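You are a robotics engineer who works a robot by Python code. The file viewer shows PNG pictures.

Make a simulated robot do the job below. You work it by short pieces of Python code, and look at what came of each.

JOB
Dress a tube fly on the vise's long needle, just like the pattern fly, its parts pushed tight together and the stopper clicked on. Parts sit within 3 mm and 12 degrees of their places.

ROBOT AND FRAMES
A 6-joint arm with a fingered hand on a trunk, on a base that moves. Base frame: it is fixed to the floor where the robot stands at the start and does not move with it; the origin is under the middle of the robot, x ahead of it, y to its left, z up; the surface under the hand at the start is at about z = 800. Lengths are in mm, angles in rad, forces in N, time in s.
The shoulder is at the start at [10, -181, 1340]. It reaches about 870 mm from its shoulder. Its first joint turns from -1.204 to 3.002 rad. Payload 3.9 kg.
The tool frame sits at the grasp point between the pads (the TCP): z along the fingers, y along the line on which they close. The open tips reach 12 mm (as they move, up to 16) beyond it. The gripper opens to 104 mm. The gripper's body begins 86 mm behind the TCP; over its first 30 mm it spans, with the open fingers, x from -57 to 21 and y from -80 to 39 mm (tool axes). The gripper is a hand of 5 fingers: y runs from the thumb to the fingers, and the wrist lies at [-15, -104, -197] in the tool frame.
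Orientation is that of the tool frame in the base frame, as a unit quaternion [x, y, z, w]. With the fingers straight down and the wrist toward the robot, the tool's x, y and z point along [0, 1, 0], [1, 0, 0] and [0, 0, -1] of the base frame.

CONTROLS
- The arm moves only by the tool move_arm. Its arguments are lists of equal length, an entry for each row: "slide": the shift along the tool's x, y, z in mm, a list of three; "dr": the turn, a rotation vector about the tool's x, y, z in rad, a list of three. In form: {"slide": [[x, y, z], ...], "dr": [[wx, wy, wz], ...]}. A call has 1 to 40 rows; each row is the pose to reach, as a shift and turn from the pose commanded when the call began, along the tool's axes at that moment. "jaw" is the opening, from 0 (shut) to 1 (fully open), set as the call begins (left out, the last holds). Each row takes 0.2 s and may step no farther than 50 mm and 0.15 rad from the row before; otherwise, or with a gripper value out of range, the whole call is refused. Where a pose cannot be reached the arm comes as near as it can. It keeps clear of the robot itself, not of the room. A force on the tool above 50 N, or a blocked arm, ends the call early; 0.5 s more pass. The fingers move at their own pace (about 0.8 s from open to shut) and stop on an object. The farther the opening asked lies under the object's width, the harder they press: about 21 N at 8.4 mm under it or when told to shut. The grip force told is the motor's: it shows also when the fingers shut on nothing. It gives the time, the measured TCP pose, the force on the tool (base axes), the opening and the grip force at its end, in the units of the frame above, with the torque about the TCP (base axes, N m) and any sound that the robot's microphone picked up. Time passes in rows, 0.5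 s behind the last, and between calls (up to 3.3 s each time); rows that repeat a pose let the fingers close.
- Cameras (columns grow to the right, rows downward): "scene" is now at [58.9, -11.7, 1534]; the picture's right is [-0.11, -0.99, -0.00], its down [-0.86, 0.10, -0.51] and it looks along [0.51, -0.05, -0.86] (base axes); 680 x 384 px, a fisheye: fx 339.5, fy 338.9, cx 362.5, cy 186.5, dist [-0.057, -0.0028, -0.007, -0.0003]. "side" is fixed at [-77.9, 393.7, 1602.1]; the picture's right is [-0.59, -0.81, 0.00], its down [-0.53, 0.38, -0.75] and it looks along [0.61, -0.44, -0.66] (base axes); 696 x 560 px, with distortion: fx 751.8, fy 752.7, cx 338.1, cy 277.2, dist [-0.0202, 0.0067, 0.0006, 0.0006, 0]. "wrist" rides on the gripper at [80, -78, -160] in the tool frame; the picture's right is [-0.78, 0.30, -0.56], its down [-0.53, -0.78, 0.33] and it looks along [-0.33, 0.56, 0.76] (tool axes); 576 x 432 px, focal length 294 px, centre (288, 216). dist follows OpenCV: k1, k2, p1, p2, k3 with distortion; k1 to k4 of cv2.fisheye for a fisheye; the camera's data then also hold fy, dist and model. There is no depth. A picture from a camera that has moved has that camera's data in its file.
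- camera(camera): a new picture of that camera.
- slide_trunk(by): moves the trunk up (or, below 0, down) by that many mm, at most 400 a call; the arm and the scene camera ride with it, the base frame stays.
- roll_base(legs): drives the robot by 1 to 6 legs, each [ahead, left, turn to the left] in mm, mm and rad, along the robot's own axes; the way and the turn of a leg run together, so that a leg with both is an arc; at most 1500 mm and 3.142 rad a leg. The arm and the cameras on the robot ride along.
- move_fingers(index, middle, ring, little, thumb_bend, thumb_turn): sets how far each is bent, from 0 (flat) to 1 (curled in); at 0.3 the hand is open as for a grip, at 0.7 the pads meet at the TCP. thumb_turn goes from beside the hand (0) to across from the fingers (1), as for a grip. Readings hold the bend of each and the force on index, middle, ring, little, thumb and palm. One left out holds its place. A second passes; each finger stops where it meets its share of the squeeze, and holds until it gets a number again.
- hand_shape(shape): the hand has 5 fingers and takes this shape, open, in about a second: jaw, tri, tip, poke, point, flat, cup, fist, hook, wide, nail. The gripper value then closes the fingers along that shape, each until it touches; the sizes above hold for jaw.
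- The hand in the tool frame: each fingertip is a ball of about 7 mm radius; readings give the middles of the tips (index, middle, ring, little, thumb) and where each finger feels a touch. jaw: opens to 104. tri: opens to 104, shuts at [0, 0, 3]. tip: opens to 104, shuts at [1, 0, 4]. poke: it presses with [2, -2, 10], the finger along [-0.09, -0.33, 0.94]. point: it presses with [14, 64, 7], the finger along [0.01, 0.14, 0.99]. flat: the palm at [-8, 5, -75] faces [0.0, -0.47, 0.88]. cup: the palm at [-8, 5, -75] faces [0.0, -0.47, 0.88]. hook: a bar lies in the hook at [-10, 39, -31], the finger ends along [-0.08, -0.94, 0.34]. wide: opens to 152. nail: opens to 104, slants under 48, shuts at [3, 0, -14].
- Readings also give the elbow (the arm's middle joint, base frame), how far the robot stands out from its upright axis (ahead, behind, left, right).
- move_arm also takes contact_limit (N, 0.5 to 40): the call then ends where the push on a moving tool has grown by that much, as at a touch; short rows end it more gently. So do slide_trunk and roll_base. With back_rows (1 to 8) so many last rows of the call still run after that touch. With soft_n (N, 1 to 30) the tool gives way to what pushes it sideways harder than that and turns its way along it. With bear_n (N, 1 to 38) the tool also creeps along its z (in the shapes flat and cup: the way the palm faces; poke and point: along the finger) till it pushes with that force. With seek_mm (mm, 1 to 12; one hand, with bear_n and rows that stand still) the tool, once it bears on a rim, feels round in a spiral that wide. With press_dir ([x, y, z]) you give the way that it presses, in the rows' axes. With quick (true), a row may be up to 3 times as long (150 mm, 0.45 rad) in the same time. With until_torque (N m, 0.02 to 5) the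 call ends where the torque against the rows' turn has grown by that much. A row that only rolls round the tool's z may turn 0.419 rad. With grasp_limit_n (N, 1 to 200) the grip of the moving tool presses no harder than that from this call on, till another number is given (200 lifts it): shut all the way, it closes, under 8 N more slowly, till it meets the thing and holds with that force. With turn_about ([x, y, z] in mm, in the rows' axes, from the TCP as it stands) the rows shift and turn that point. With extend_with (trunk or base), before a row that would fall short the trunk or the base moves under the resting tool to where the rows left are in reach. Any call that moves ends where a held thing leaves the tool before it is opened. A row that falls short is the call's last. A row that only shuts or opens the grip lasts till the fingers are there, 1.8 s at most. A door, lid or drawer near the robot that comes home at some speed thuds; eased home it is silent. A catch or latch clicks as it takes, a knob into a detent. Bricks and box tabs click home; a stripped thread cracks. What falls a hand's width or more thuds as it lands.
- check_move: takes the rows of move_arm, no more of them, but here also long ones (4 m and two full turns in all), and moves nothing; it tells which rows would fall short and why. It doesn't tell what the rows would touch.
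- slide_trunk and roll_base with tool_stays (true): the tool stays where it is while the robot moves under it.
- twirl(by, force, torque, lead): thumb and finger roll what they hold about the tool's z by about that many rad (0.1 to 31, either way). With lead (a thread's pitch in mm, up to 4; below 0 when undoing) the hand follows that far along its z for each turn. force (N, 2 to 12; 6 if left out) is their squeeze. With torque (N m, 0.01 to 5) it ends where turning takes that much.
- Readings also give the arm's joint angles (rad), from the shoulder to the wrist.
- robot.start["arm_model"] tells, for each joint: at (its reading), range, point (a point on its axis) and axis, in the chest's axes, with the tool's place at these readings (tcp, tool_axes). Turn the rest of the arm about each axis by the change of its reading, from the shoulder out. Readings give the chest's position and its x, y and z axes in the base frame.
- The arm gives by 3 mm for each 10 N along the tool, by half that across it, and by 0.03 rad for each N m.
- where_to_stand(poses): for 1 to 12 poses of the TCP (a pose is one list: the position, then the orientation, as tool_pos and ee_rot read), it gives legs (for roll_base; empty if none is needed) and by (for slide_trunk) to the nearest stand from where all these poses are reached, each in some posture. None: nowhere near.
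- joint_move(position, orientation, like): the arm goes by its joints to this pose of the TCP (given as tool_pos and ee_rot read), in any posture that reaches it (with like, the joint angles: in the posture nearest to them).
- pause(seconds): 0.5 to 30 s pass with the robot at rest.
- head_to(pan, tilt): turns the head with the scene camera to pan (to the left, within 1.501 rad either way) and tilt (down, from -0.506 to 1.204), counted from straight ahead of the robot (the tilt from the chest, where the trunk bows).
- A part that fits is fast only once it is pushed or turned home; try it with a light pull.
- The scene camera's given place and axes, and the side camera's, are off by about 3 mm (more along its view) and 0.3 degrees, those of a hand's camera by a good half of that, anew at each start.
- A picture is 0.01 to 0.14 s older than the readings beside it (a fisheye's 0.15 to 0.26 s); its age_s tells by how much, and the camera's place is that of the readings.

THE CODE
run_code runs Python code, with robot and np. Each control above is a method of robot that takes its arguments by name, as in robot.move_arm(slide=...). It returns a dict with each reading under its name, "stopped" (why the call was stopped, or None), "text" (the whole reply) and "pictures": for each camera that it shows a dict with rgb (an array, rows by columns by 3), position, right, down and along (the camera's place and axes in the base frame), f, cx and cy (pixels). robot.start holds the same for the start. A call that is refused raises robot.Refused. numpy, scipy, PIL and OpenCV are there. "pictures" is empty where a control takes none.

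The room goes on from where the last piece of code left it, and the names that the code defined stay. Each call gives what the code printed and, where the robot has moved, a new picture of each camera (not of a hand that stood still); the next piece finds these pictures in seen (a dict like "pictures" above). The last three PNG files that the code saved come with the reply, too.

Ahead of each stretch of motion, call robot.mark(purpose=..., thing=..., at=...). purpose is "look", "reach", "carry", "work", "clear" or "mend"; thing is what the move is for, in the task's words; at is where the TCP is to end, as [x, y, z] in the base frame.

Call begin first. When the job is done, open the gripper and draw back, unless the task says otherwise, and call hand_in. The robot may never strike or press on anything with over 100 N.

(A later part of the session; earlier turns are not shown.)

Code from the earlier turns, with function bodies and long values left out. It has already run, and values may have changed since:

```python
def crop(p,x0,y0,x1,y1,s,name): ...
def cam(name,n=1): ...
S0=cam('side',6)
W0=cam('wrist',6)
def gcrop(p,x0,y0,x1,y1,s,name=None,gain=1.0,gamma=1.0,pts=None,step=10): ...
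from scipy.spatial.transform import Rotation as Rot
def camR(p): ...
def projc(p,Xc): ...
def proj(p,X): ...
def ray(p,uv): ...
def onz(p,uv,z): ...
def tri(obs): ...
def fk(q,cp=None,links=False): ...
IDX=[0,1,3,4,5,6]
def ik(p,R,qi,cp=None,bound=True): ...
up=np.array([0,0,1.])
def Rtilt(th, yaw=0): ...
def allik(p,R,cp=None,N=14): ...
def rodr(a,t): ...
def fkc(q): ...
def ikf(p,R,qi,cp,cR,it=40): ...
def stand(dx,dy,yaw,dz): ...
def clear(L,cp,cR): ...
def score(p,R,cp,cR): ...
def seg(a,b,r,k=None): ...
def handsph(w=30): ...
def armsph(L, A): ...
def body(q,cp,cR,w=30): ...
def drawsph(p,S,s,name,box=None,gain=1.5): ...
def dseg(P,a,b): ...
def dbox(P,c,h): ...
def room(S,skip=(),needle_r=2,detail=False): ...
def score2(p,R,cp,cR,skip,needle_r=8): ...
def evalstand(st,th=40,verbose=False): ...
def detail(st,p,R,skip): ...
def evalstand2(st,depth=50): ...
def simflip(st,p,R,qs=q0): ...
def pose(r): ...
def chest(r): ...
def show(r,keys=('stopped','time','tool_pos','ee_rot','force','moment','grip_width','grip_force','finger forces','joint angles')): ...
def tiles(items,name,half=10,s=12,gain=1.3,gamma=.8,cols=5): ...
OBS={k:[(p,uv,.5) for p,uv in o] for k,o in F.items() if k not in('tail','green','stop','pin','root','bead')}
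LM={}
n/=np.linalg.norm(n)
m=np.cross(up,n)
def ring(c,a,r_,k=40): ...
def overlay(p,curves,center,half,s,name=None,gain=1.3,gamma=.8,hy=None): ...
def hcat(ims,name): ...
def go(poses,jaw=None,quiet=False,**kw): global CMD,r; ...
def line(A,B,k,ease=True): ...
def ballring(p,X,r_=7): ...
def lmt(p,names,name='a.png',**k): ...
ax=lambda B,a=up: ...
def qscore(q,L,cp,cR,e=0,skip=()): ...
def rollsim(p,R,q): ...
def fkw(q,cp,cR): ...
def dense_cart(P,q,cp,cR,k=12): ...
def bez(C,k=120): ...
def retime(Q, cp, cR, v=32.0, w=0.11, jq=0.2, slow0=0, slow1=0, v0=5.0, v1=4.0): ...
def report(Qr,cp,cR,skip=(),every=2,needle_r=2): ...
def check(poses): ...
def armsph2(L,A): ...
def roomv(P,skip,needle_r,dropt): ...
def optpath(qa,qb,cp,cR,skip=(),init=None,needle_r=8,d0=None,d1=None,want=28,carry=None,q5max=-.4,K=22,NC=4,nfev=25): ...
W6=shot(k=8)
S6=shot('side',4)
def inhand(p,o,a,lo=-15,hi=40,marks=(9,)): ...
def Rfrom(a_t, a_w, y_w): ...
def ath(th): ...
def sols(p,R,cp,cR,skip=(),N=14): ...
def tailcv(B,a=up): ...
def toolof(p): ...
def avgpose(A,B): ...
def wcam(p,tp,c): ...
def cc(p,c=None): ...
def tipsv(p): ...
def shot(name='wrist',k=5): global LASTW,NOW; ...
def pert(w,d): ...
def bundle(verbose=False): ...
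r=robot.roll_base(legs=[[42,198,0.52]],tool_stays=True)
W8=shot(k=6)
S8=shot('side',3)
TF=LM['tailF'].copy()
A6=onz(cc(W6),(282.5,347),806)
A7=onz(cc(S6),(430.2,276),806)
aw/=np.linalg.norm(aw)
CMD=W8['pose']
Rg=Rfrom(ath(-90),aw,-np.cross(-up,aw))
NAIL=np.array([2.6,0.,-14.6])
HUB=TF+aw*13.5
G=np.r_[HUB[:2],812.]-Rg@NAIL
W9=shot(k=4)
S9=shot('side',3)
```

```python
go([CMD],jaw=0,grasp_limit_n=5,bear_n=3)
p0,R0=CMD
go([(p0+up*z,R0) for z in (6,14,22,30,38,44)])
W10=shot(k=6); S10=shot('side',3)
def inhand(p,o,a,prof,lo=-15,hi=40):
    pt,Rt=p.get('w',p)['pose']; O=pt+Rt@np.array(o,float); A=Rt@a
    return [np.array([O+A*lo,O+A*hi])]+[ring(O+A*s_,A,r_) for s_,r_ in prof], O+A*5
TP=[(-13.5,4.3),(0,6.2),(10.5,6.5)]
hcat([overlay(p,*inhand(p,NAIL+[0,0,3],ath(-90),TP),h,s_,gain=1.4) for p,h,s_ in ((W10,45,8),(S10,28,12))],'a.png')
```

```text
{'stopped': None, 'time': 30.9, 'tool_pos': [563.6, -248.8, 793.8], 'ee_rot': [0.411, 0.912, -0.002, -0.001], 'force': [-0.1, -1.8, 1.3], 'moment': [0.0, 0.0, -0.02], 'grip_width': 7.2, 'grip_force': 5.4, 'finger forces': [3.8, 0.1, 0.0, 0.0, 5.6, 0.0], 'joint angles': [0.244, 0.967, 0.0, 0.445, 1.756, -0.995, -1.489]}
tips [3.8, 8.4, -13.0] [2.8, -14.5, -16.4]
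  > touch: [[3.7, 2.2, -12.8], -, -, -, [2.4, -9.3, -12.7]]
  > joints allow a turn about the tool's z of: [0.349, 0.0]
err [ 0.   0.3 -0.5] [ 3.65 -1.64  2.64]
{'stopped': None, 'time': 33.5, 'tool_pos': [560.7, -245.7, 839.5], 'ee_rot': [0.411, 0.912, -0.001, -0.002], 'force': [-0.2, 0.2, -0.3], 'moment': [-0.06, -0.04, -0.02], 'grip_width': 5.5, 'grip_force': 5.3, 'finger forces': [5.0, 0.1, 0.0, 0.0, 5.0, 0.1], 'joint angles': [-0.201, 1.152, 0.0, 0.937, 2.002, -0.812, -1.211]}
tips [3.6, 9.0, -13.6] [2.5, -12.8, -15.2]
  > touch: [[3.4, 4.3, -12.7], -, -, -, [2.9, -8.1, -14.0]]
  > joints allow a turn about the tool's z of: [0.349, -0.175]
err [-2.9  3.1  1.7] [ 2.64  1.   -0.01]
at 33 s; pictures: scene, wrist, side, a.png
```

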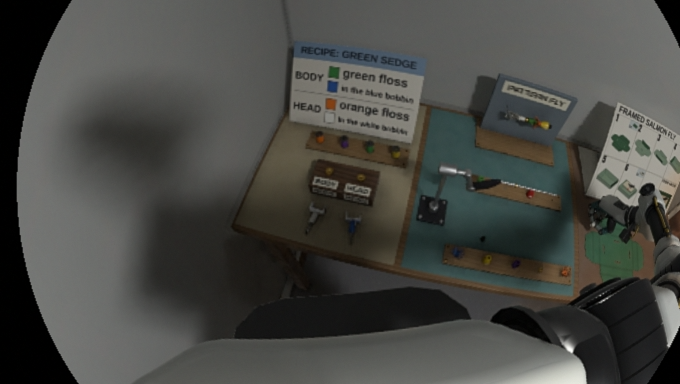

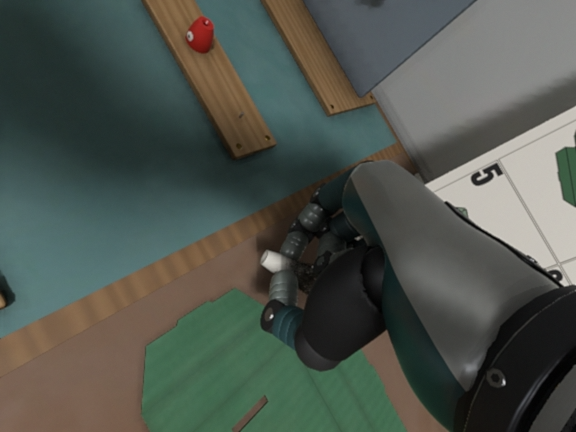

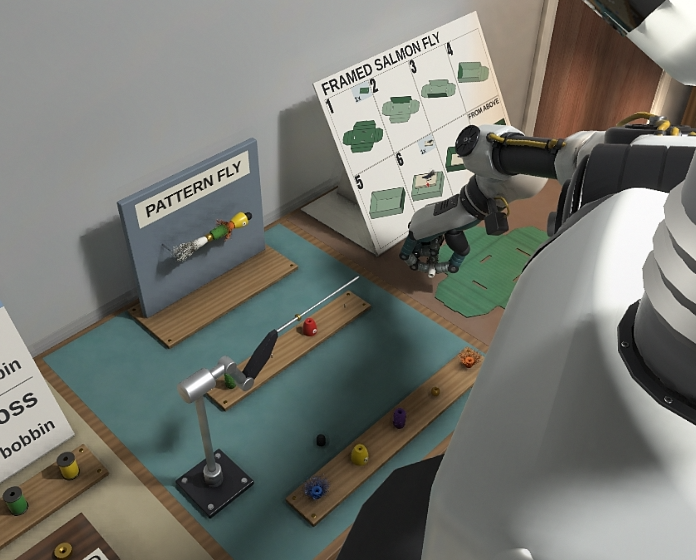

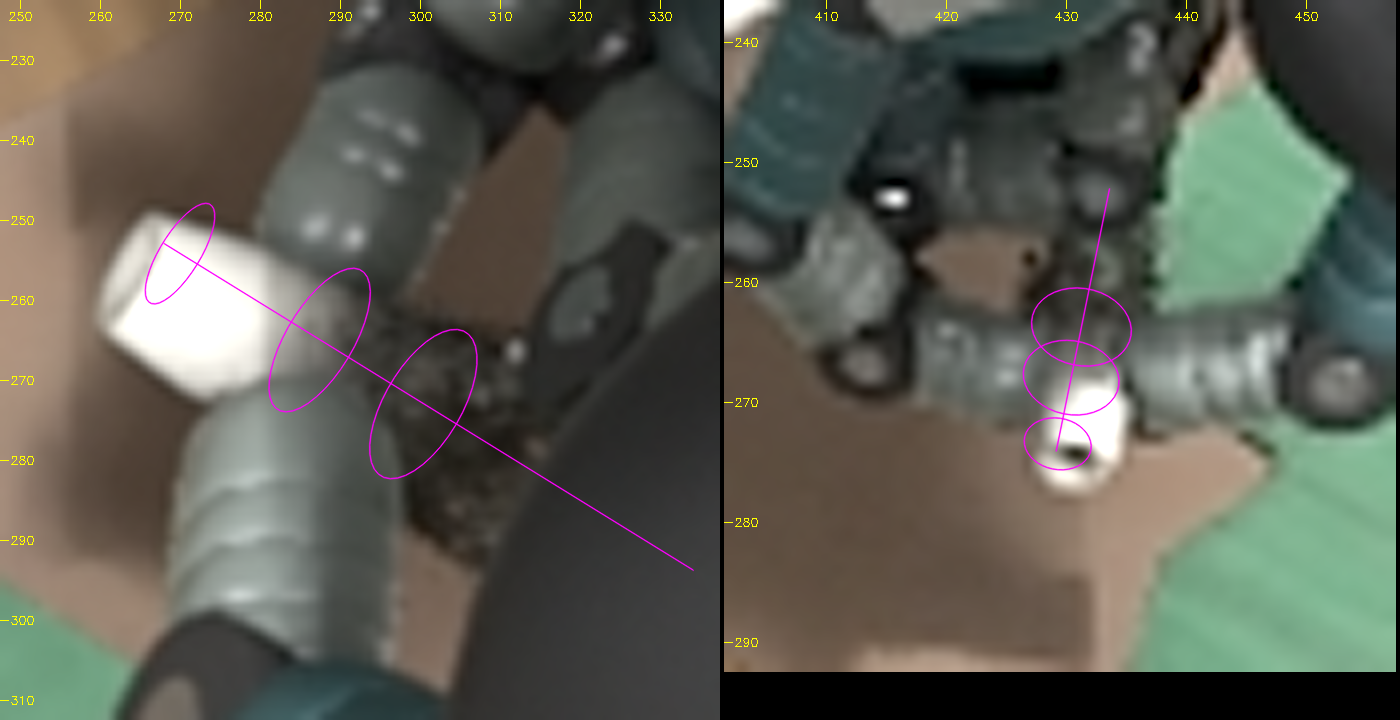

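```python
def intool(w,X): return w['pose'][1].T@(X-w['pose'][0])
Xf,e=tri([(cc(W10),(264.8,256.3)),(cc(S10),(430.5,274.6))]); print(intool(W10,Xf),e)
lmt(W10,['red','scr1','scr5','bR'],'c.png',half=12,s=10)
O_t=np.array([3.15,-1.9,-13.35]); a_t=ath(-90)
TIP=LM['tip'].copy(); COL=LM['collar'].copy(); nd=(TIP-COL)/np.linalg.norm(TIP-COL); print(TIP,COL,nd,np.linalg.norm(TIP-COL))
def yph(ph): return m*np.cos(np.radians(ph))+up*np.sin(np.radians(ph))
CMD=W10['pose']; cp,cR=chest(r); qa=ikf(*CMD,np.array(r['joint angles']),cp,cR)[0]
Rn=Rfrom(a_t,-n,yph(315)); PT=(TIP+n*48-Rn@O_t,Rn)
qb=ikf(*PT,np.array([-.65,.75,0,1.4,-2,-.95,-.2]),cp,cR)[0]; print(qb)
for d in (0,40,92):
    q,e,mg,L=ikf(TIP-n*d-Rn@O_t,Rn,qb,cp,cR); H,Ar=body(q,cp,cR,8); print(d,q[IDX],round(clear(L,cp,cR)),room(H,detail=True),room(Ar))
Q=optpath(qa,qb,cp,cR,want=35,carry=np.array([np.r_[O_t+a_t*30,10]]),d1=-n); rows,Qr=retime(Q,cp,cR); report(Qr,cp,cR,every=3); print(len(rows)); check(rows[:40])
```

```text
[ 18.25  -2.45 -11.16] [array([ 0.5 , -0.33]), array([0.15, 0.18])]
[487.17 -46.38 984.68] [468.94  57.36 986.7 ] [ 0.17 -0.98 -0.02] 105.3438937227067
[-0.66  0.8   0.    1.41 -1.99 -0.92 -0.18]
0 [-0.61  0.69  1.49 -2.02 -0.86 -0.31] 380 {'vise': 87.6, 'needle': 4.5, 'board': 213.3, 'instr': 266.5, 'table': 91.8, 'parts': 71.7} 73.0
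40 [-0.57  0.59  1.54 -2.06 -0.8  -0.4 ] 348 {'vise': 51.5, 'needle': 4.1, 'board': 213.3, 'instr': 297.6, 'table': 91.8, 'parts': 74.3} 68.7
92 [-0.51  0.45  1.58 -2.13 -0.73 -0.49] 306 {'vise': 13.6, 'needle': 3.3, 'board': 213.3, 'instr': 340.6, 'table': 91.8, 'parts': 71.2} 63.4
len 248 straight 226 clear [19 27 33 38 43 46 50 55 59 54 46 41 39 35 35 35 35 31 24 18 12  0] torso 411 q5 -0.71
0 [ 563. -245.  842.] [-0.16  1.13  0.92  1.93 -0.84 -1.21] torso 479 arm table 154.7 hand table 29.2
3 [ 571. -239.  855.] [-0.26  1.18  1.15  1.65 -0.76 -1.02] torso 484 arm needle 162.2 hand table 40.4
6 [ 576. -230.  869.] [-0.38  1.2   1.4   1.19 -0.71 -0.76] torso 486 arm needle 109.8 hand table 51.3
9 [ 576. -220.  880.] [-0.49  1.16  1.56  0.7  -0.71 -0.57] torso 482 arm needle 74.5 hand table 60.5
12 [ 570. -209.  893.] [-0.59  1.09  1.66  0.21 -0.72 -0.46] torso 472 arm needle 63.6 hand needle 64.7
15 [ 557. -198.  910.] [-0.66  1.    1.69 -0.25 -0.73 -0.4 ] torso 460 arm needle 51.6 hand needle 47.2
18 [ 540. -183.  932.] [-0.72  0.91  1.69 -0.68 -0.76 -0.37] torso 439 arm needle 65.1 hand needle 40.6
21 [ 525. -162.  955.] [-0.75  0.85  1.64 -1.1  -0.79 -0.32] torso 420 arm needle 87.7 hand needle 40.9
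24 [ 514. -133.  978.] [-0.74  0.82  1.57 -1.49 -0.84 -0.25] torso 411 arm table 102.0 hand needle 31.8
27 [ 508. -103.  992.] [-0.7   0.81  1.47 -1.84 -0.9  -0.19] torso 413 arm table 89.1 hand needle 20.3
30 [505. -89. 993.] [-0.66  0.8   1.41 -1.99 -0.92 -0.18] torso 414 arm table 81.0 hand needle 23.8
31
every row is in reach
fingertips at the last pose, as now bent (base frame): [[503.0, -93.0, 977.0], [462.0, -86.0, 954.0], [452.0, -72.0, 951.0], [446.0, -61.0, 947.0], [486.0, -95.0, 991.0]]
at 33 s; pictures: scene, wrist, side, c.png
```

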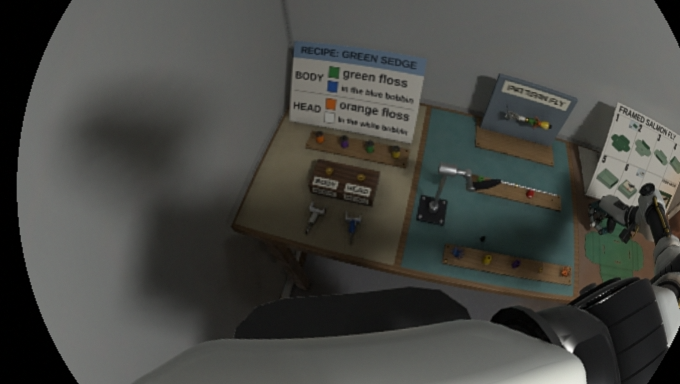

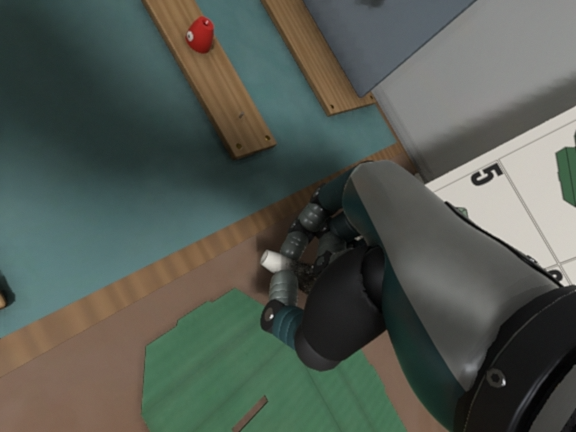

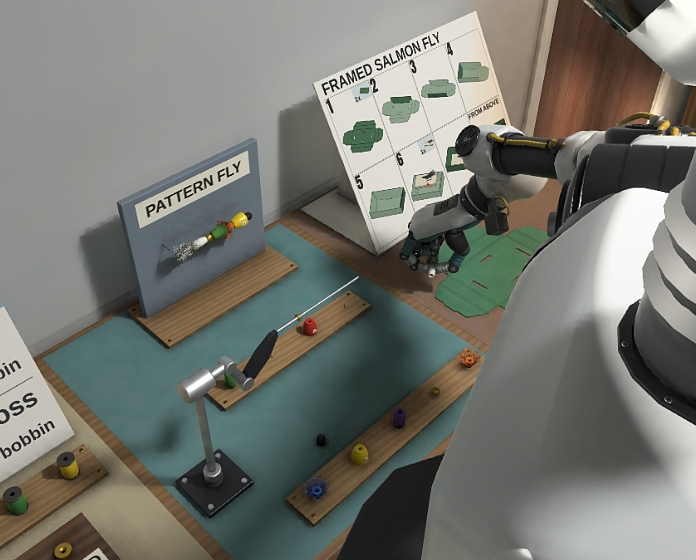

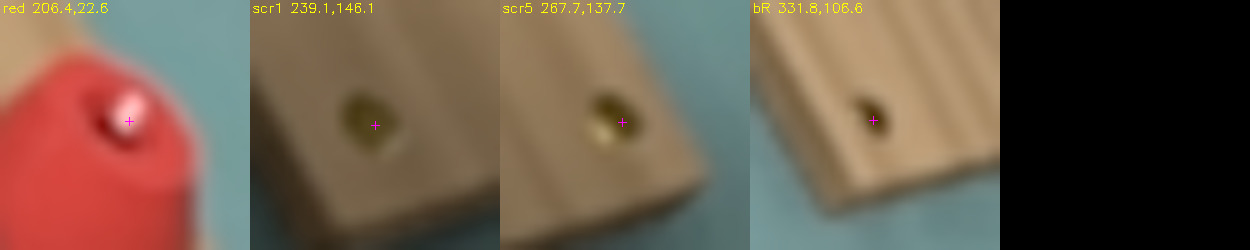

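```python
robot.mark(purpose="carry",thing="tail of the tube fly",at=(TIP-n*90-Rn@O_t).tolist())
go(rows)
W11=shot(k=6); S11=shot('side',4)
def needlecv(): return [(np.array([TIP,COL]),3)]
cv,c_=inhand(W11,O_t+[0,0,1.2],a_t,TP)
hcat([overlay(p,cv+needlecv(),c_-n*12,h,s_,gain=1.3) for p,h,s_ in ((W11,50,7),(S11,36,11))],'a.png')
```

```text
{'stopped': None, 'time': 40.6, 'tool_pos': [506.5, -88.2, 992.6], 'ee_rot': [-0.291, 0.248, -0.599, 0.704], 'force': [-0.3, 0.3, -0.2], 'moment': [-0.02, 0.0, 0.05], 'grip_width': 5.6, 'grip_force': 4.8, 'finger forces': [4.8, 0.0, 0.1, 0.0, 4.6, 0.0], 'joint angles': [-0.667, 0.799, 0.0, 1.426, -1.981, -0.925, -0.197]}
tips [3.5, 8.1, -12.9] [3.0, -12.2, -15.9]
  > touch: [[2.0, 3.3, -11.1], -, -, -, [2.9, -6.9, -13.4]]
  > joints allow a turn about the tool's z of: [1.396, -2.094]
err [ 1.47  0.71 -0.18] [ 0.72 -0.89 -1.08]
at 41 s; pictures: scene, wrist, side, a.png
```

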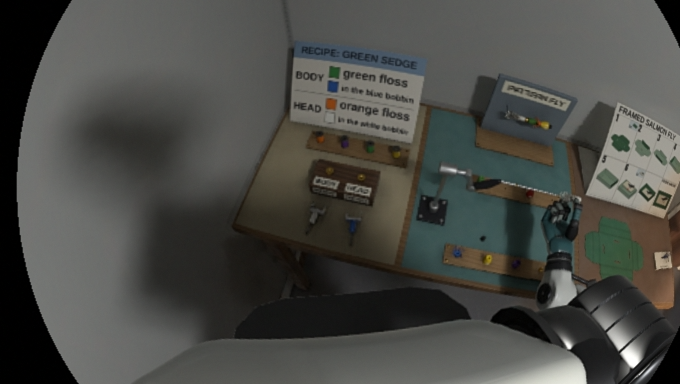

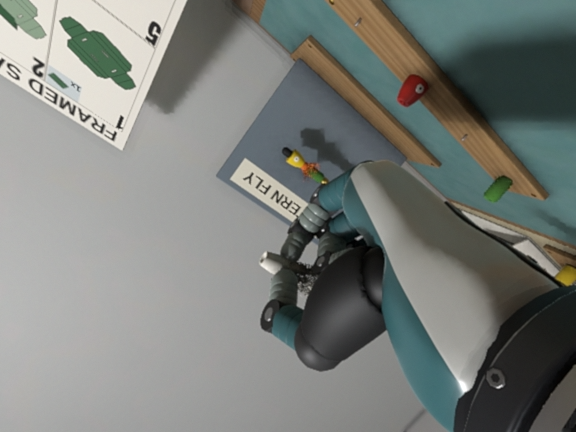

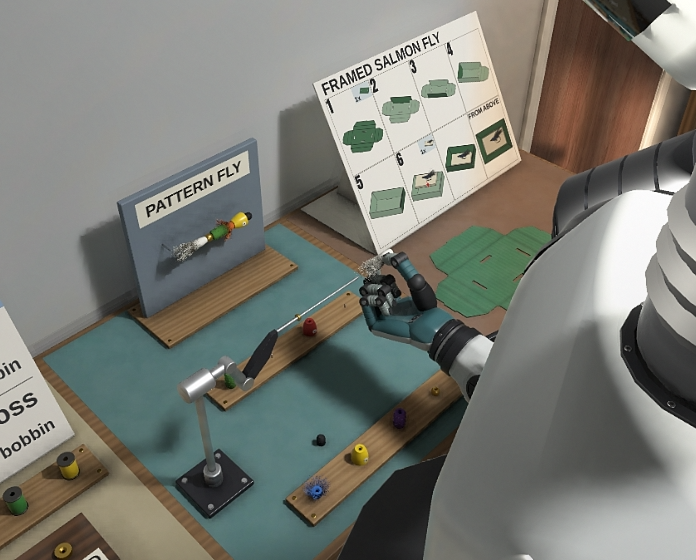

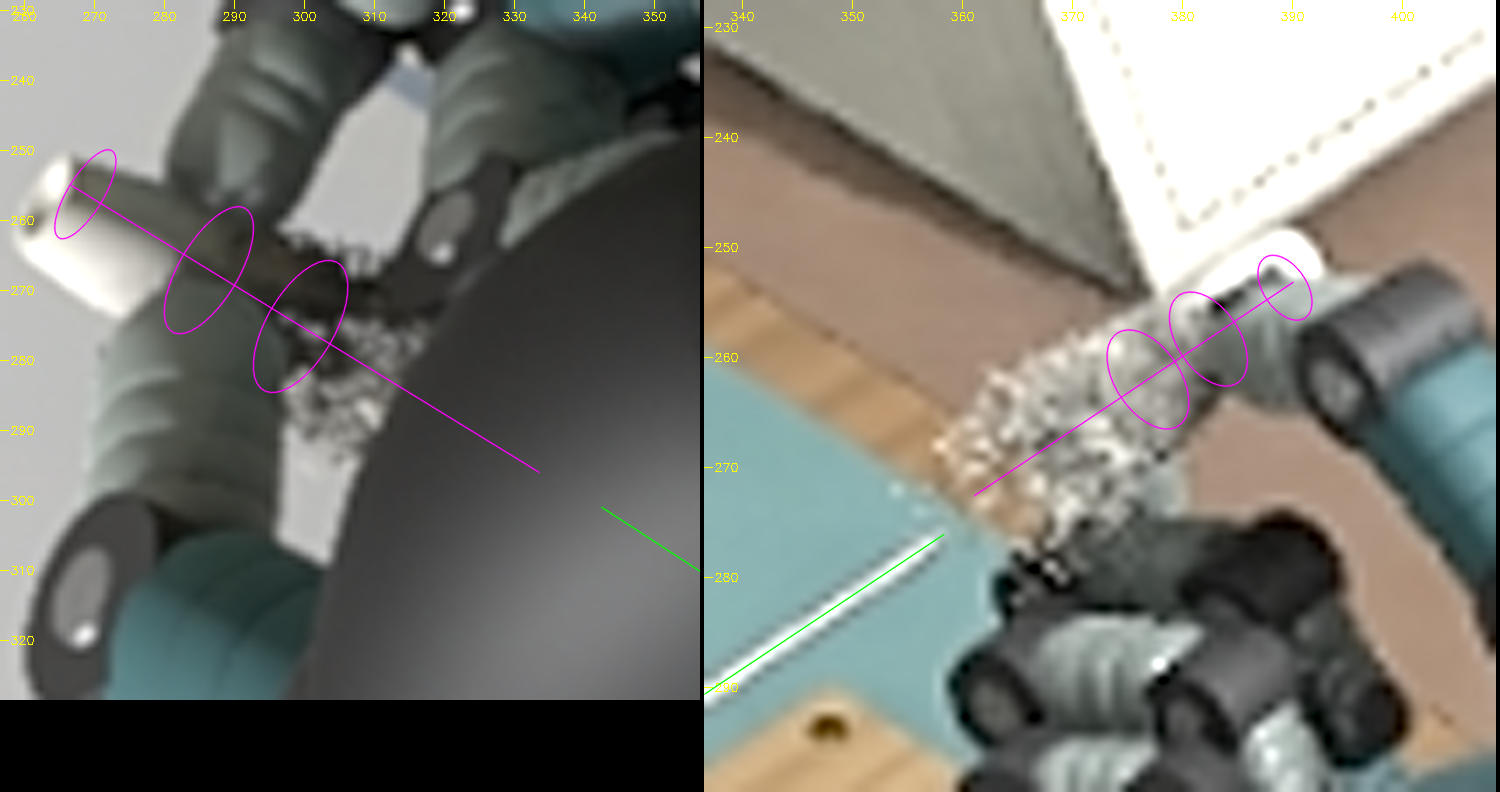

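```python
a=gcrop(W11,252,240,330,302,11,None,gain=1.5,gamma=.7,step=5); b=gcrop(S11,350,240,402,286,15,None,gain=.95,gamma=1.1,step=5); hcat([a,b],'a.png')
lmt(W11,['red','scr1','scr5','bR','pin','bL','scr3'],'c.png',half=12,s=10)
def line3(o1,o2):
    Ns=[];ds=[]
    for p,u,v in (o1,o2):
        q=cc(p); N=np.cross(ray(q,np.array(u,float)),ray(q,np.array(v,float))); N/=np.linalg.norm(N); Ns.append(N); ds.append(N@q['position'])
    d=np.cross(*Ns); d/=np.linalg.norm(d); return Ns,ds,d
def axis_in(w,o1,o2,near,a0):
    Ns,ds,d=line3(o1,o2); pt,Rt=w['pose']; X0=pt+Rt@near
    X=np.linalg.solve(np.array(Ns+[d]),np.array(ds+[d@X0])); d=Rt.T@d; return intool(w,X), d*np.sign(d@a0)
print(axis_in(W11,(W11,(263.5,257.5),(302.5,276)),(S11,(389.5,252),(367.5,268.3)),O_t,a_t))
```

```text
(array([  3.01,  -2.23, -11.12]), array([-1.  ,  0.08, -0.05]))
at 41 s; pictures: a.png, c.png
```

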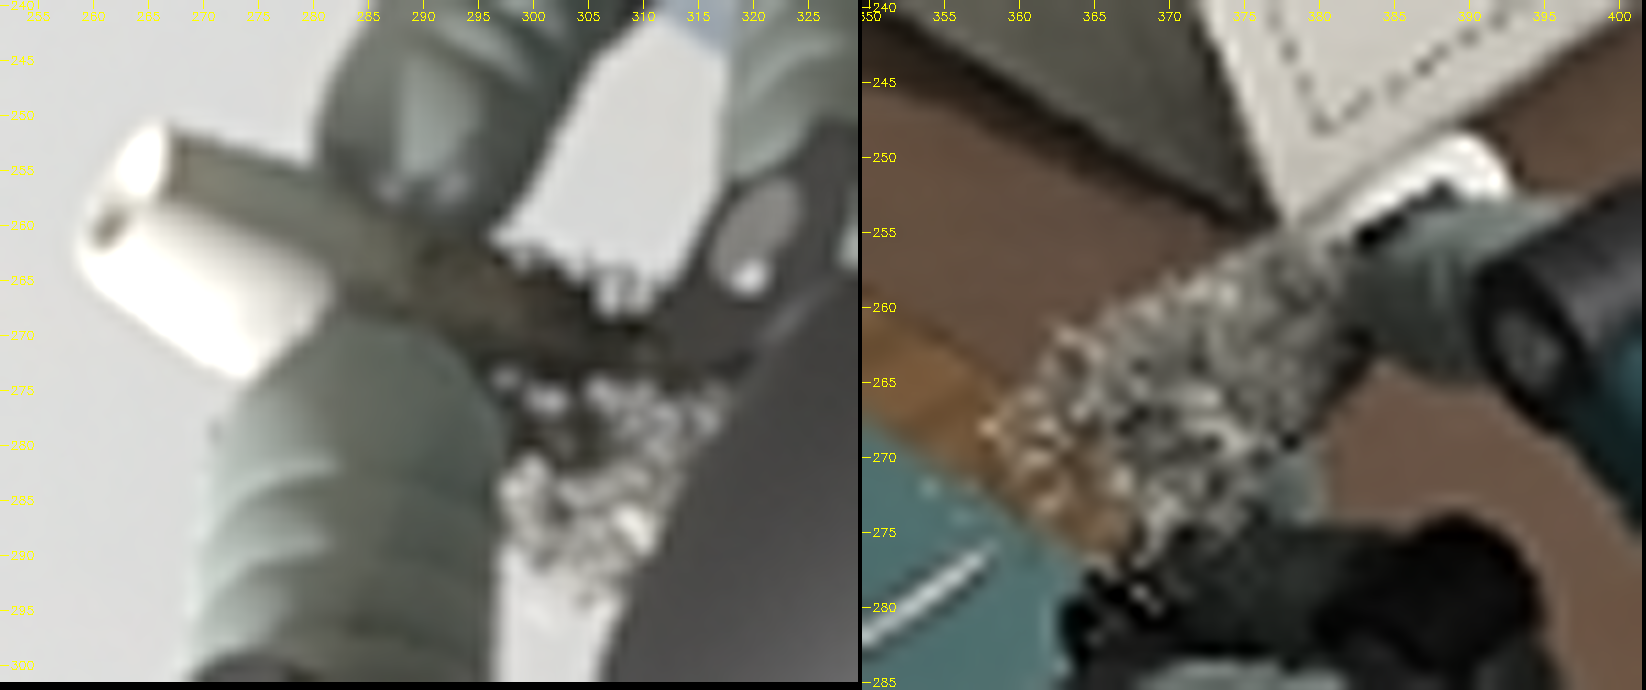

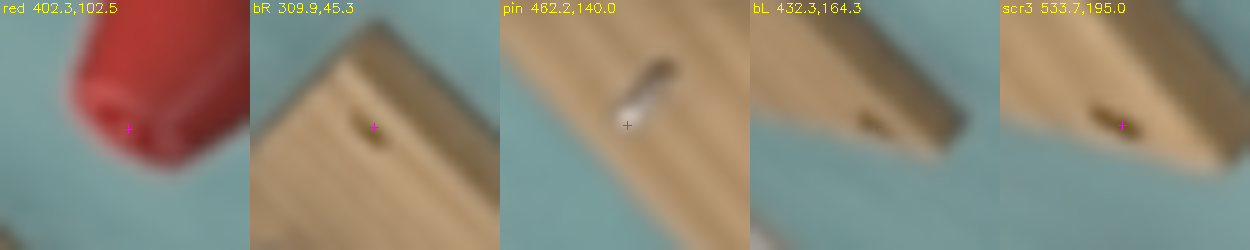

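```python
for k,uv in {'red':(401.8,102.0),'bR':(309.2,45.6),'pin':(462.5,139.2),'bL':(432.0,164.3),'scr3':(533.0,194.8)}.items(): OBS[k].append((W11,uv,.6))
for k,uv in {'red':(205.6,22.2),'scr1':(238.5,145.9),'scr5':(266.8,137.5),'bR':(331.5,106.5)}.items(): OBS[k].append((W10,uv,.6))
bundle()
from scipy.ndimage import map_coordinates
def ridge(p,u0,u1,t0=0,t1=1,half=4,N=40):
    g=p['rgbf'].min(2); u0=np.array(u0,float);u1=np.array(u1,float); d=(u1-u0)/np.linalg.norm(u1-u0); nn=np.array([-d[1],d[0]])
    s=np.linspace(-half,half,8*half+1); out=[];W=[]
    for t in np.linspace(t0,t1,N):
        c=u0+(u1-u0)*t; P=c+s[:,None]*nn; v=map_coordinates(g,[P[:,1],P[:,0]],order=1,mode='nearest')
        bg=np.interp(s,[s[0],s[-1]],[v[0],v[-1]]); w=np.maximum(0,v-bg-.25*(v-bg).max()); out.append((t,(w@s)/w.sum())); W.append(((v-bg)>.5*(v-bg).max()).sum()/4)
    out=np.array(out); k=np.polyfit(out[:,0],out[:,1],1); 
    for _ in range(2):
        e=out[:,1]-np.polyval(k,out[:,0]); ok=np.abs(e)<max(.25,2*np.median(np.abs(e))); k=np.polyfit(out[ok,0],out[ok,1],1)
    print('rms',e[ok].std().round(2),'width',np.median(W))
    return u0+nn*np.polyval(k,0),u1+nn*np.polyval(k,1)
lS=ridge(S0,(302,313.5),(358.3,276),.02,.93); lW=ridge(W0,(2,186.7),(56.2,206.2),.02,.9); print(lS,lW)
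Ns,ds,d=line3((S0,*lS),(W0,*lW)); print(d*np.sign(d@n)*100,n*100,LM['tip'],LM['collar'],[N@LM['tip']-x for N,x in zip(Ns,ds)])
print(axis_in(W11,(W11,(263.3,257.5),(302.5,276.3)),(S11,(390,252.3),(367.5,268.3)),O_t,a_t))
print(W11['pose'][0],W11['prior'][0],CMD[0])
```

```text
wrist [ 1.33  0.12  0.28  1.78 -1.29 -0.88] side [ 0.28  0.35 -2.54 -2.41 -0.08 -1.25] cost 21.3
rms 0.06 width 1.75
rms 0.02 width 2.25
(array([302.19, 313.78]), array([358.38, 276.12])) (array([  1.93, 186.9 ]), array([ 56.13, 206.38]))
[ 16.85 -98.56  -1.12] [ 16.1 -98.7   0. ] [487.19 -46.48 984.66] [469.02  57.25 986.69] [np.float64(-0.13680849950958418), np.float64(-0.11592204877263157)]
(array([  3.03,  -2.53, -11.45]), array([-1.  ,  0.08, -0.03]))
[505.45 -87.35 992.69] [505.56 -87.48 992.72] [505.03 -88.91 992.78]
at 41 s; pictures: none, as the robot has not moved
```

```python
nd=np.array([.166,-.986,-.005]); nd/=np.linalg.norm(nd); TIP=np.array([487.2,-46.4,984.8]); COL=TIP-nd*105.3
def align(R,a_t,target):
    a=R@a_t; a=a/np.linalg.norm(a); w=np.cross(a,target); s=np.linalg.norm(w)
    return Rot.from_rotvec(w/max(s,1e-9)*np.arctan2(s,a@target)).as_matrix()@R
a_t=np.array([-1,.065,-.035]); a_t/=np.linalg.norm(a_t); O_t=np.array([3.0,-2.3,-11.2]); E_t=O_t+a_t*9.5
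CMD=W11['pose']; Rn=align(CMD[1],a_t,-nd)
def at_depth(d,R=None,E=None): 
    R=Rn if R is None else R; E=E_t if E is None else E
    return (TIP-nd*d-R@E,R)
go(line(CMD,at_depth(-4),5),grasp_limit_n=4)
W12=shot(k=6); S12=shot('side',4)
TP=[(-15,4.5),(0,6.2),(9.5,6.5),(9.5,2)]
cv,c_=inhand(W12,O_t,a_t,TP)
hcat([overlay(p,cv+needlecv(),c_,h,s_,gain=g) for p,h,s_,g in ((W12,40,9,1.5),(S12,28,14,1.0))],'a.png')
print(intool(W12,TIP)-E_t)
```

```text
{'stopped': None, 'time': 42.0, 'tool_pos': [498.2, -56.2, 990.1], 'ee_rot': [-0.272, 0.269, -0.578, 0.721], 'force': [-0.1, 0.1, -0.1], 'moment': [0.01, -0.01, 0.02], 'grip_width': 4.8, 'grip_force': 3.8, 'finger forces': [3.6, 0.1, 0.0, 0.1, 4.0, 0.1], 'joint angles': [-0.641, 0.731, 0.0, 1.482, -2.025, -0.885, -0.187]}
tips [3.5, 8.1, -12.9] [3.0, -12.2, -15.9]
  > touch: [[3.0, 3.6, -10.8], -, -, -, [3.2, -6.8, -12.7]]
  > joints allow a turn about the tool's z of: [1.571, -2.269]
err [-0.15 -0.74 -1.14] [-1.54 -2.99  0.78]
[-4.38 -0.17  1.08]
at 42 s; pictures: scene, wrist, side, a.png
```

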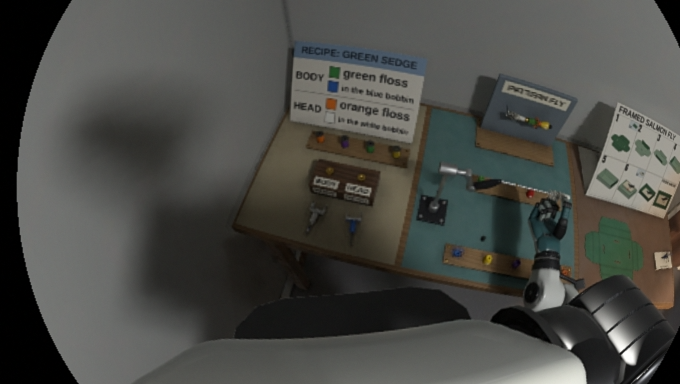

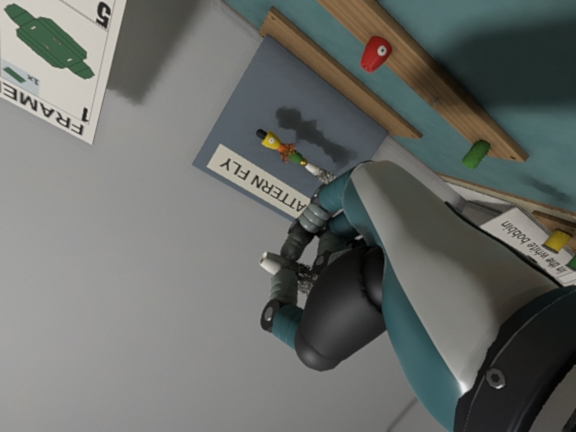

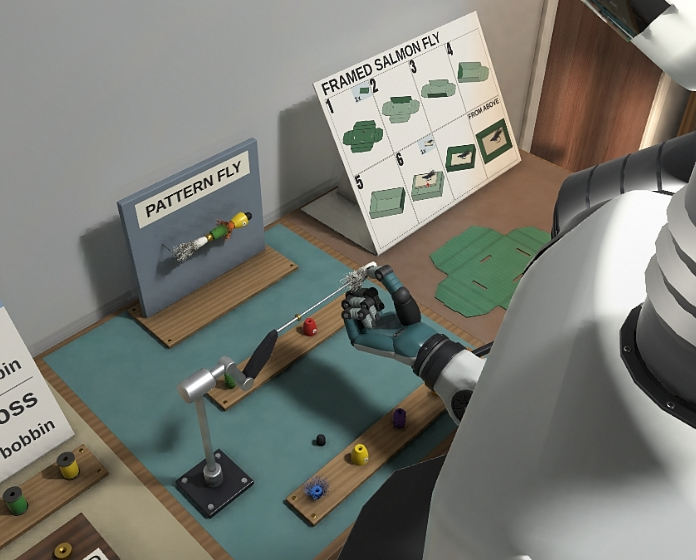

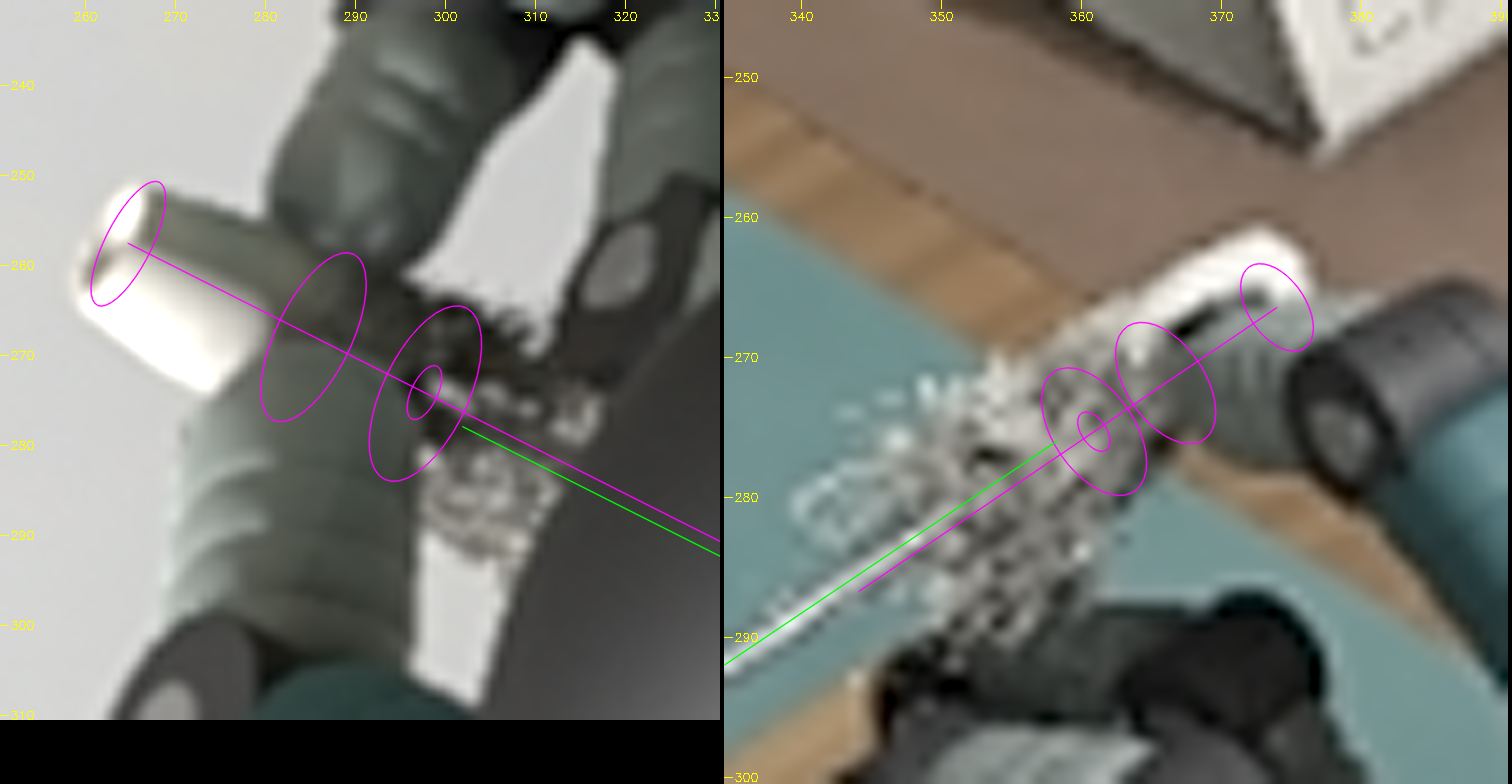

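```python
robot.mark(purpose="work",thing="tail onto the needle",at=at_depth(105)[0].tolist())
CMD=W12['pose']; p0,R0=CMD; dz=R0@np.array([0,-.1,-.2])
go([(p0-nd*d+dz,R0) for d in (2.5,5,7.5,10,13,17,21,26,31,36)],contact_limit=2.5)
W13=shot(k=5); S13=shot('side',3)
cv,c_=inhand(W13,O_t,a_t,TP)
hcat([overlay(p,cv+needlecv(),c_+nd*5,h,s_,gain=g) for p,h,s_,g in ((W13,40,9,1.3),(S13,28,14,1.0))],'a.png')
print(intool(W13,TIP)-E_t)
```

```text
{'stopped': None, 'time': 44.5, 'tool_pos': [492.1, -20.9, 992.0], 'ee_rot': [-0.272, 0.268, -0.578, 0.721], 'force': [0.3, -0.3, -0.6], 'moment': [0.01, 0.02, 0.0], 'grip_width': 4.9, 'grip_force': 4.0, 'finger forces': [4.4, 0.0, 0.0, 0.0, 4.9, 0.0], 'joint angles': [-0.602, 0.648, 0.0, 1.532, -2.056, -0.831, -0.271]}
tips [3.5, 8.1, -12.9] [3.0, -12.2, -15.9]
  > touch: [[2.5, 4.3, -11.3], -, -, -, [1.7, -7.1, -12.2]]
  > joints allow a turn about the tool's z of: [1.396, -2.269]
err [ 0.44 -0.53  1.79] [-1.09 -0.9  -0.16]
[31.1  -1.18  1.88]
at 45 s; pictures: scene, wrist, side, a.png
```

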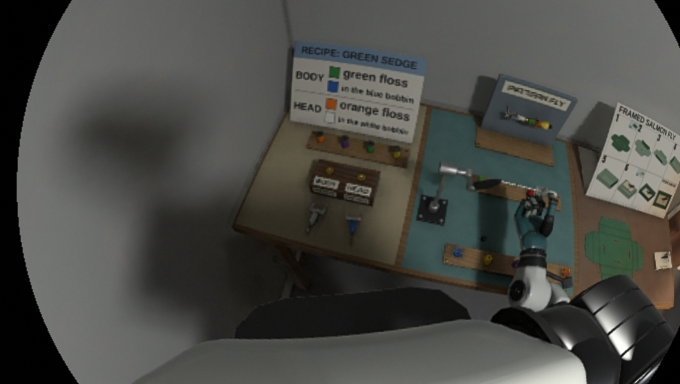

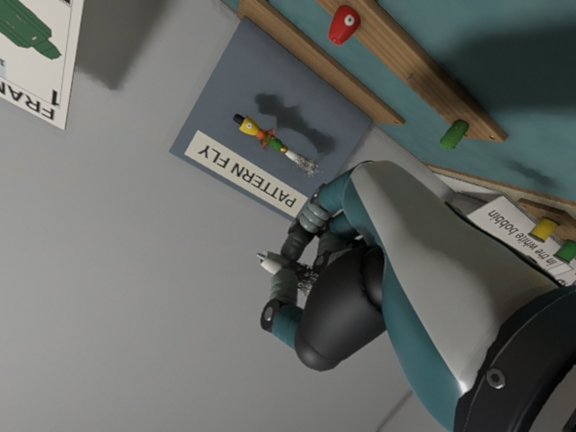

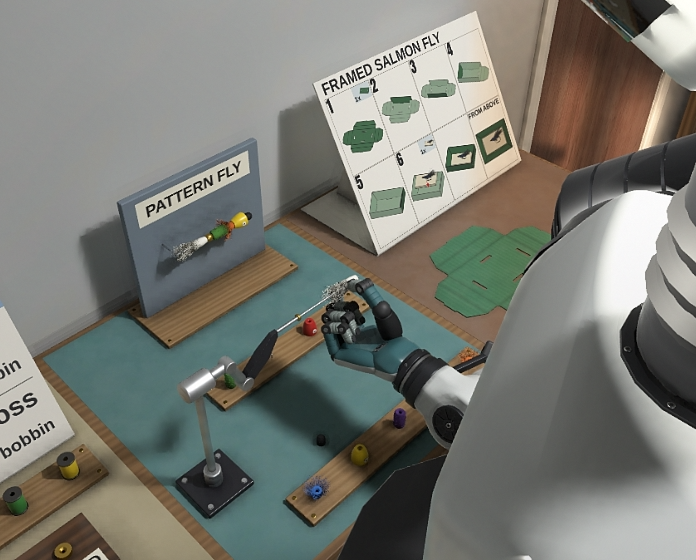

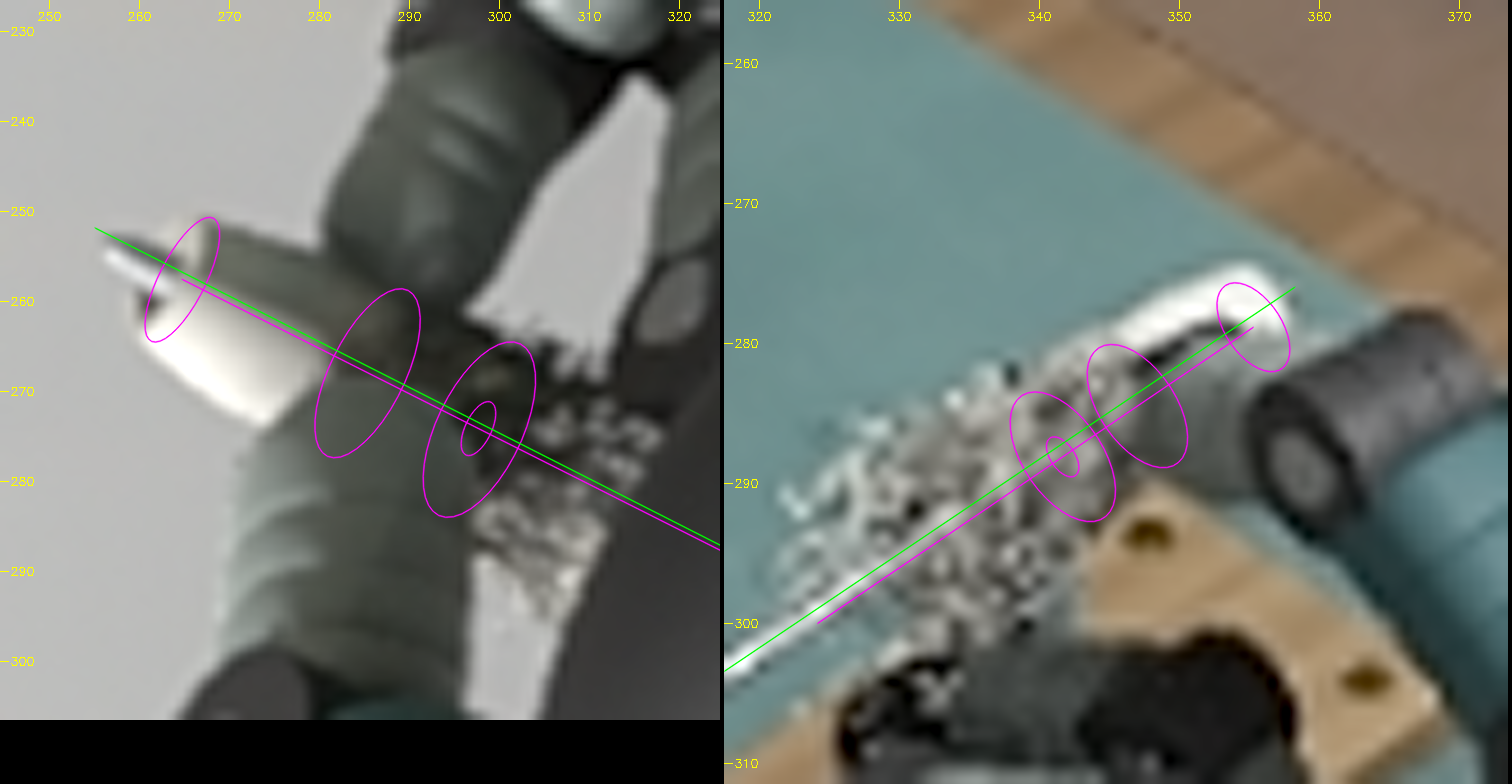

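```python
OBS['tip'].append((W13,(256.0,253.3),.7))
CMD=W13['pose']; p0,R0=CMD
go([(p0-nd*d,R0) for d in list(range(5,66,5))+[68,70,72,74,76,78]],contact_limit=2.2)
W14=shot(k=5); S14=shot('side',3)
cv,c_=inhand(W14,O_t,a_t,TP)
hcat([overlay(p,cv+needlecv(),c_+nd*d,h,s_,gain=g) for p,h,s_,g,d in ((W14,70,5,1.3,35),(S14,40,10,1.0,0))],'a.png')
print(intool(W14,TIP)-E_t)
```

```text
{'stopped': "stopped in row 13: the force on the tool changed by as much as was asked; the commanded pose now lies on the row's line, as far along as the tool got", 'time': 47.5, 'tool_pos': [483.3, 31.2, 991.0], 'ee_rot': [-0.27, 0.268, -0.579, 0.721], 'force': [-1.4, -0.5, -0.8], 'moment': [0.0, 0.0, 0.01], 'grip_width': 5.2, 'grip_force': 3.8, 'finger forces': [4.5, 0.0, 0.0, 0.0, 5.1, 0.1], 'joint angles': [-0.539, 0.508, 0.0, 1.585, -2.122, -0.752, -0.374]}
tips [3.5, 8.1, -12.9] [1.4, -12.8, -15.9]
  > touch: [[2.7, 4.0, -11.0], -, -, -, [3.0, -7.8, -10.9]]
  > joints allow a turn about the tool's z of: [1.222, -2.269]
  > stopped in row 13: the force on the tool changed by as much as was asked; the commanded pose now lies on the row's line, as far along as the tool got
err [  4.95 -24.76  -0.81] [ 1.74 -2.98 -2.83]
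[84.06 -6.05  3.14]
at 48 s; pictures: scene, wrist, side, a.png
```

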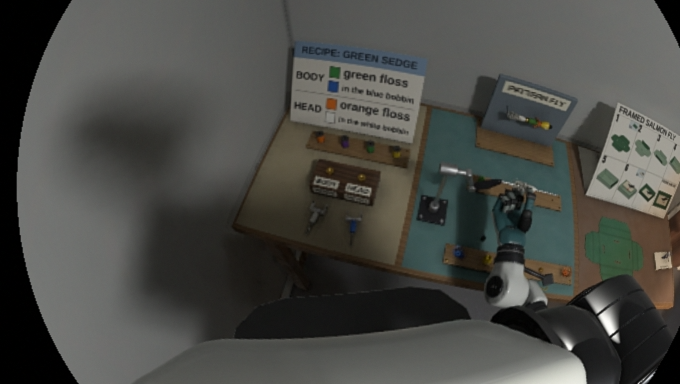

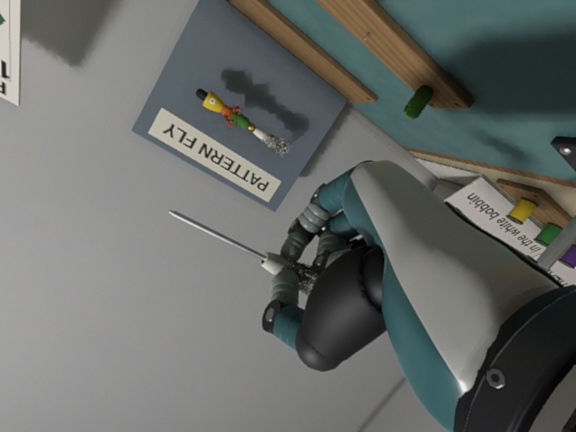

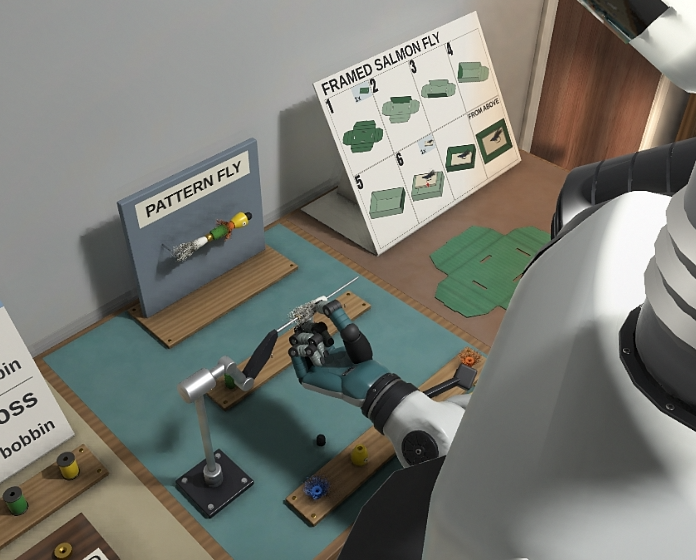

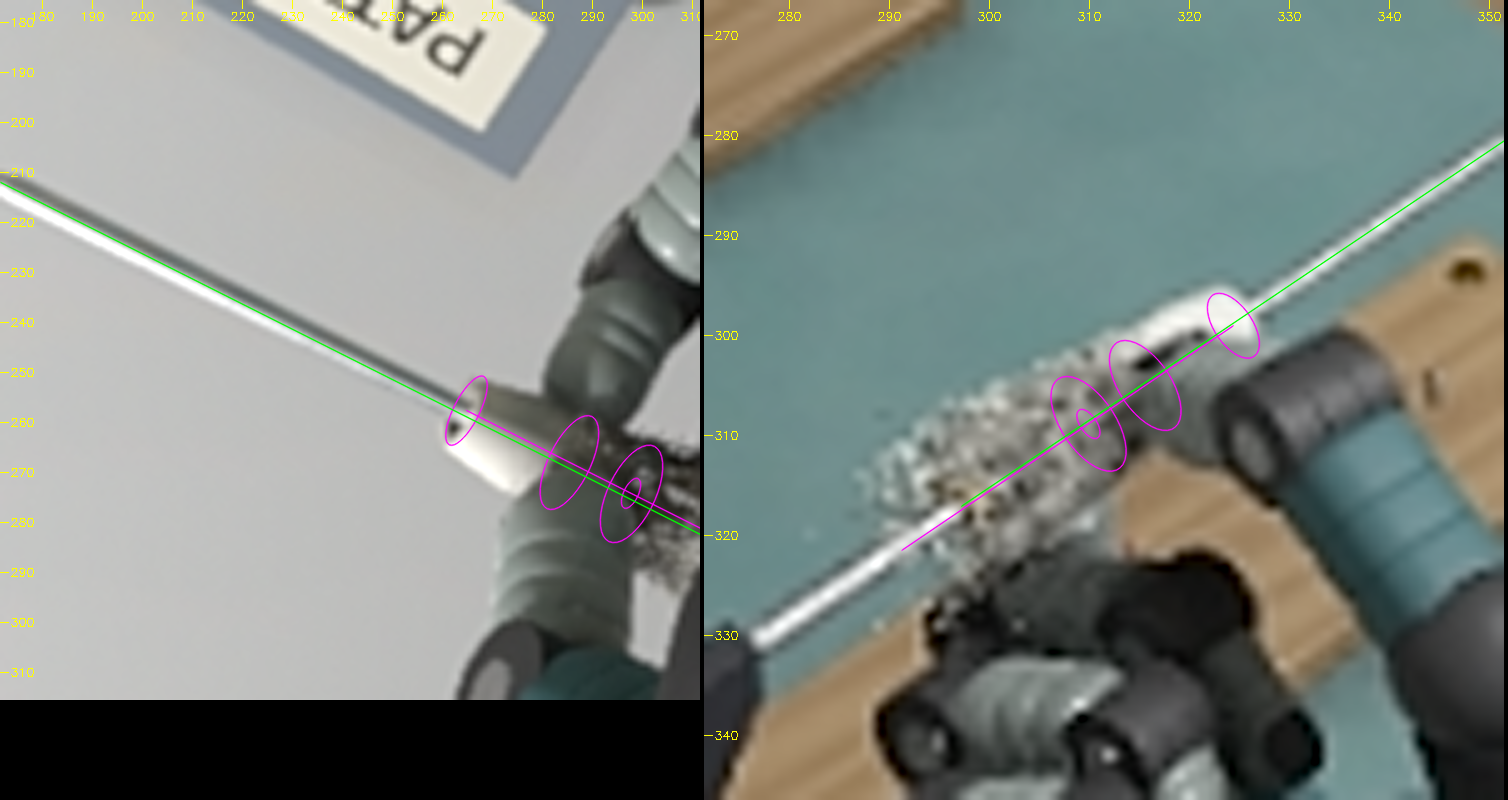

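```python
CMD=W14['pose']; p0,R0=CMD; dz=np.array([-.9,-.15,-.55])
go([(p0-nd*d+dz,R0) for d in (3,7,11,15,17.5,19.5,21.5,23.5,25.5)],contact_limit=2.5)
W15=shot(k=5); S15=shot('side',3)
cv,c_=inhand(W15,O_t,a_t,TP)
hcat([overlay(p,cv+needlecv(),c_+nd*d,h,s_,gain=g) for p,h,s_,g,d in ((W15,90,4,1.3,45),(S15,40,10,1.0,0))],'a.png')
print(intool(W15,TIP)-E_t)
```

```text
{'stopped': "stopped in row 7: the force on the tool changed by as much as was asked; the commanded pose now lies on the row's line, as far along as the tool got", 'time': 49.5, 'tool_pos': [479.5, 48.2, 991.4], 'ee_rot': [-0.271, 0.267, -0.578, 0.722], 'force': [-0.7, 0.0, 0.2], 'moment': [0.0, -0.03, 0.02], 'grip_width': 4.8, 'grip_force': 4.4, 'finger forces': [4.0, 0.0, 0.1, 0.0, 4.3, 0.0], 'joint angles': [-0.522, 0.457, 0.0, 1.597, -2.152, -0.728, -0.403]}
tips [4.2, 9.1, -13.0] [1.8, -12.6, -14.9]
  > touch: [[3.5, 3.5, -9.9], -, -, -, [3.4, -7.6, -10.2]]
  > joints allow a turn about the tool's z of: [1.222, -2.269]
  > stopped in row 7: the force on the tool changed by as much as was asked; the commanded pose now lies on the row's line, as far along as the tool got
err [ 0.84 -8.5   0.77] [-1.16 -2.06  0.95]
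[102.23  -6.67   4.74]
at 50 s; pictures: scene, wrist, side, a.png
```

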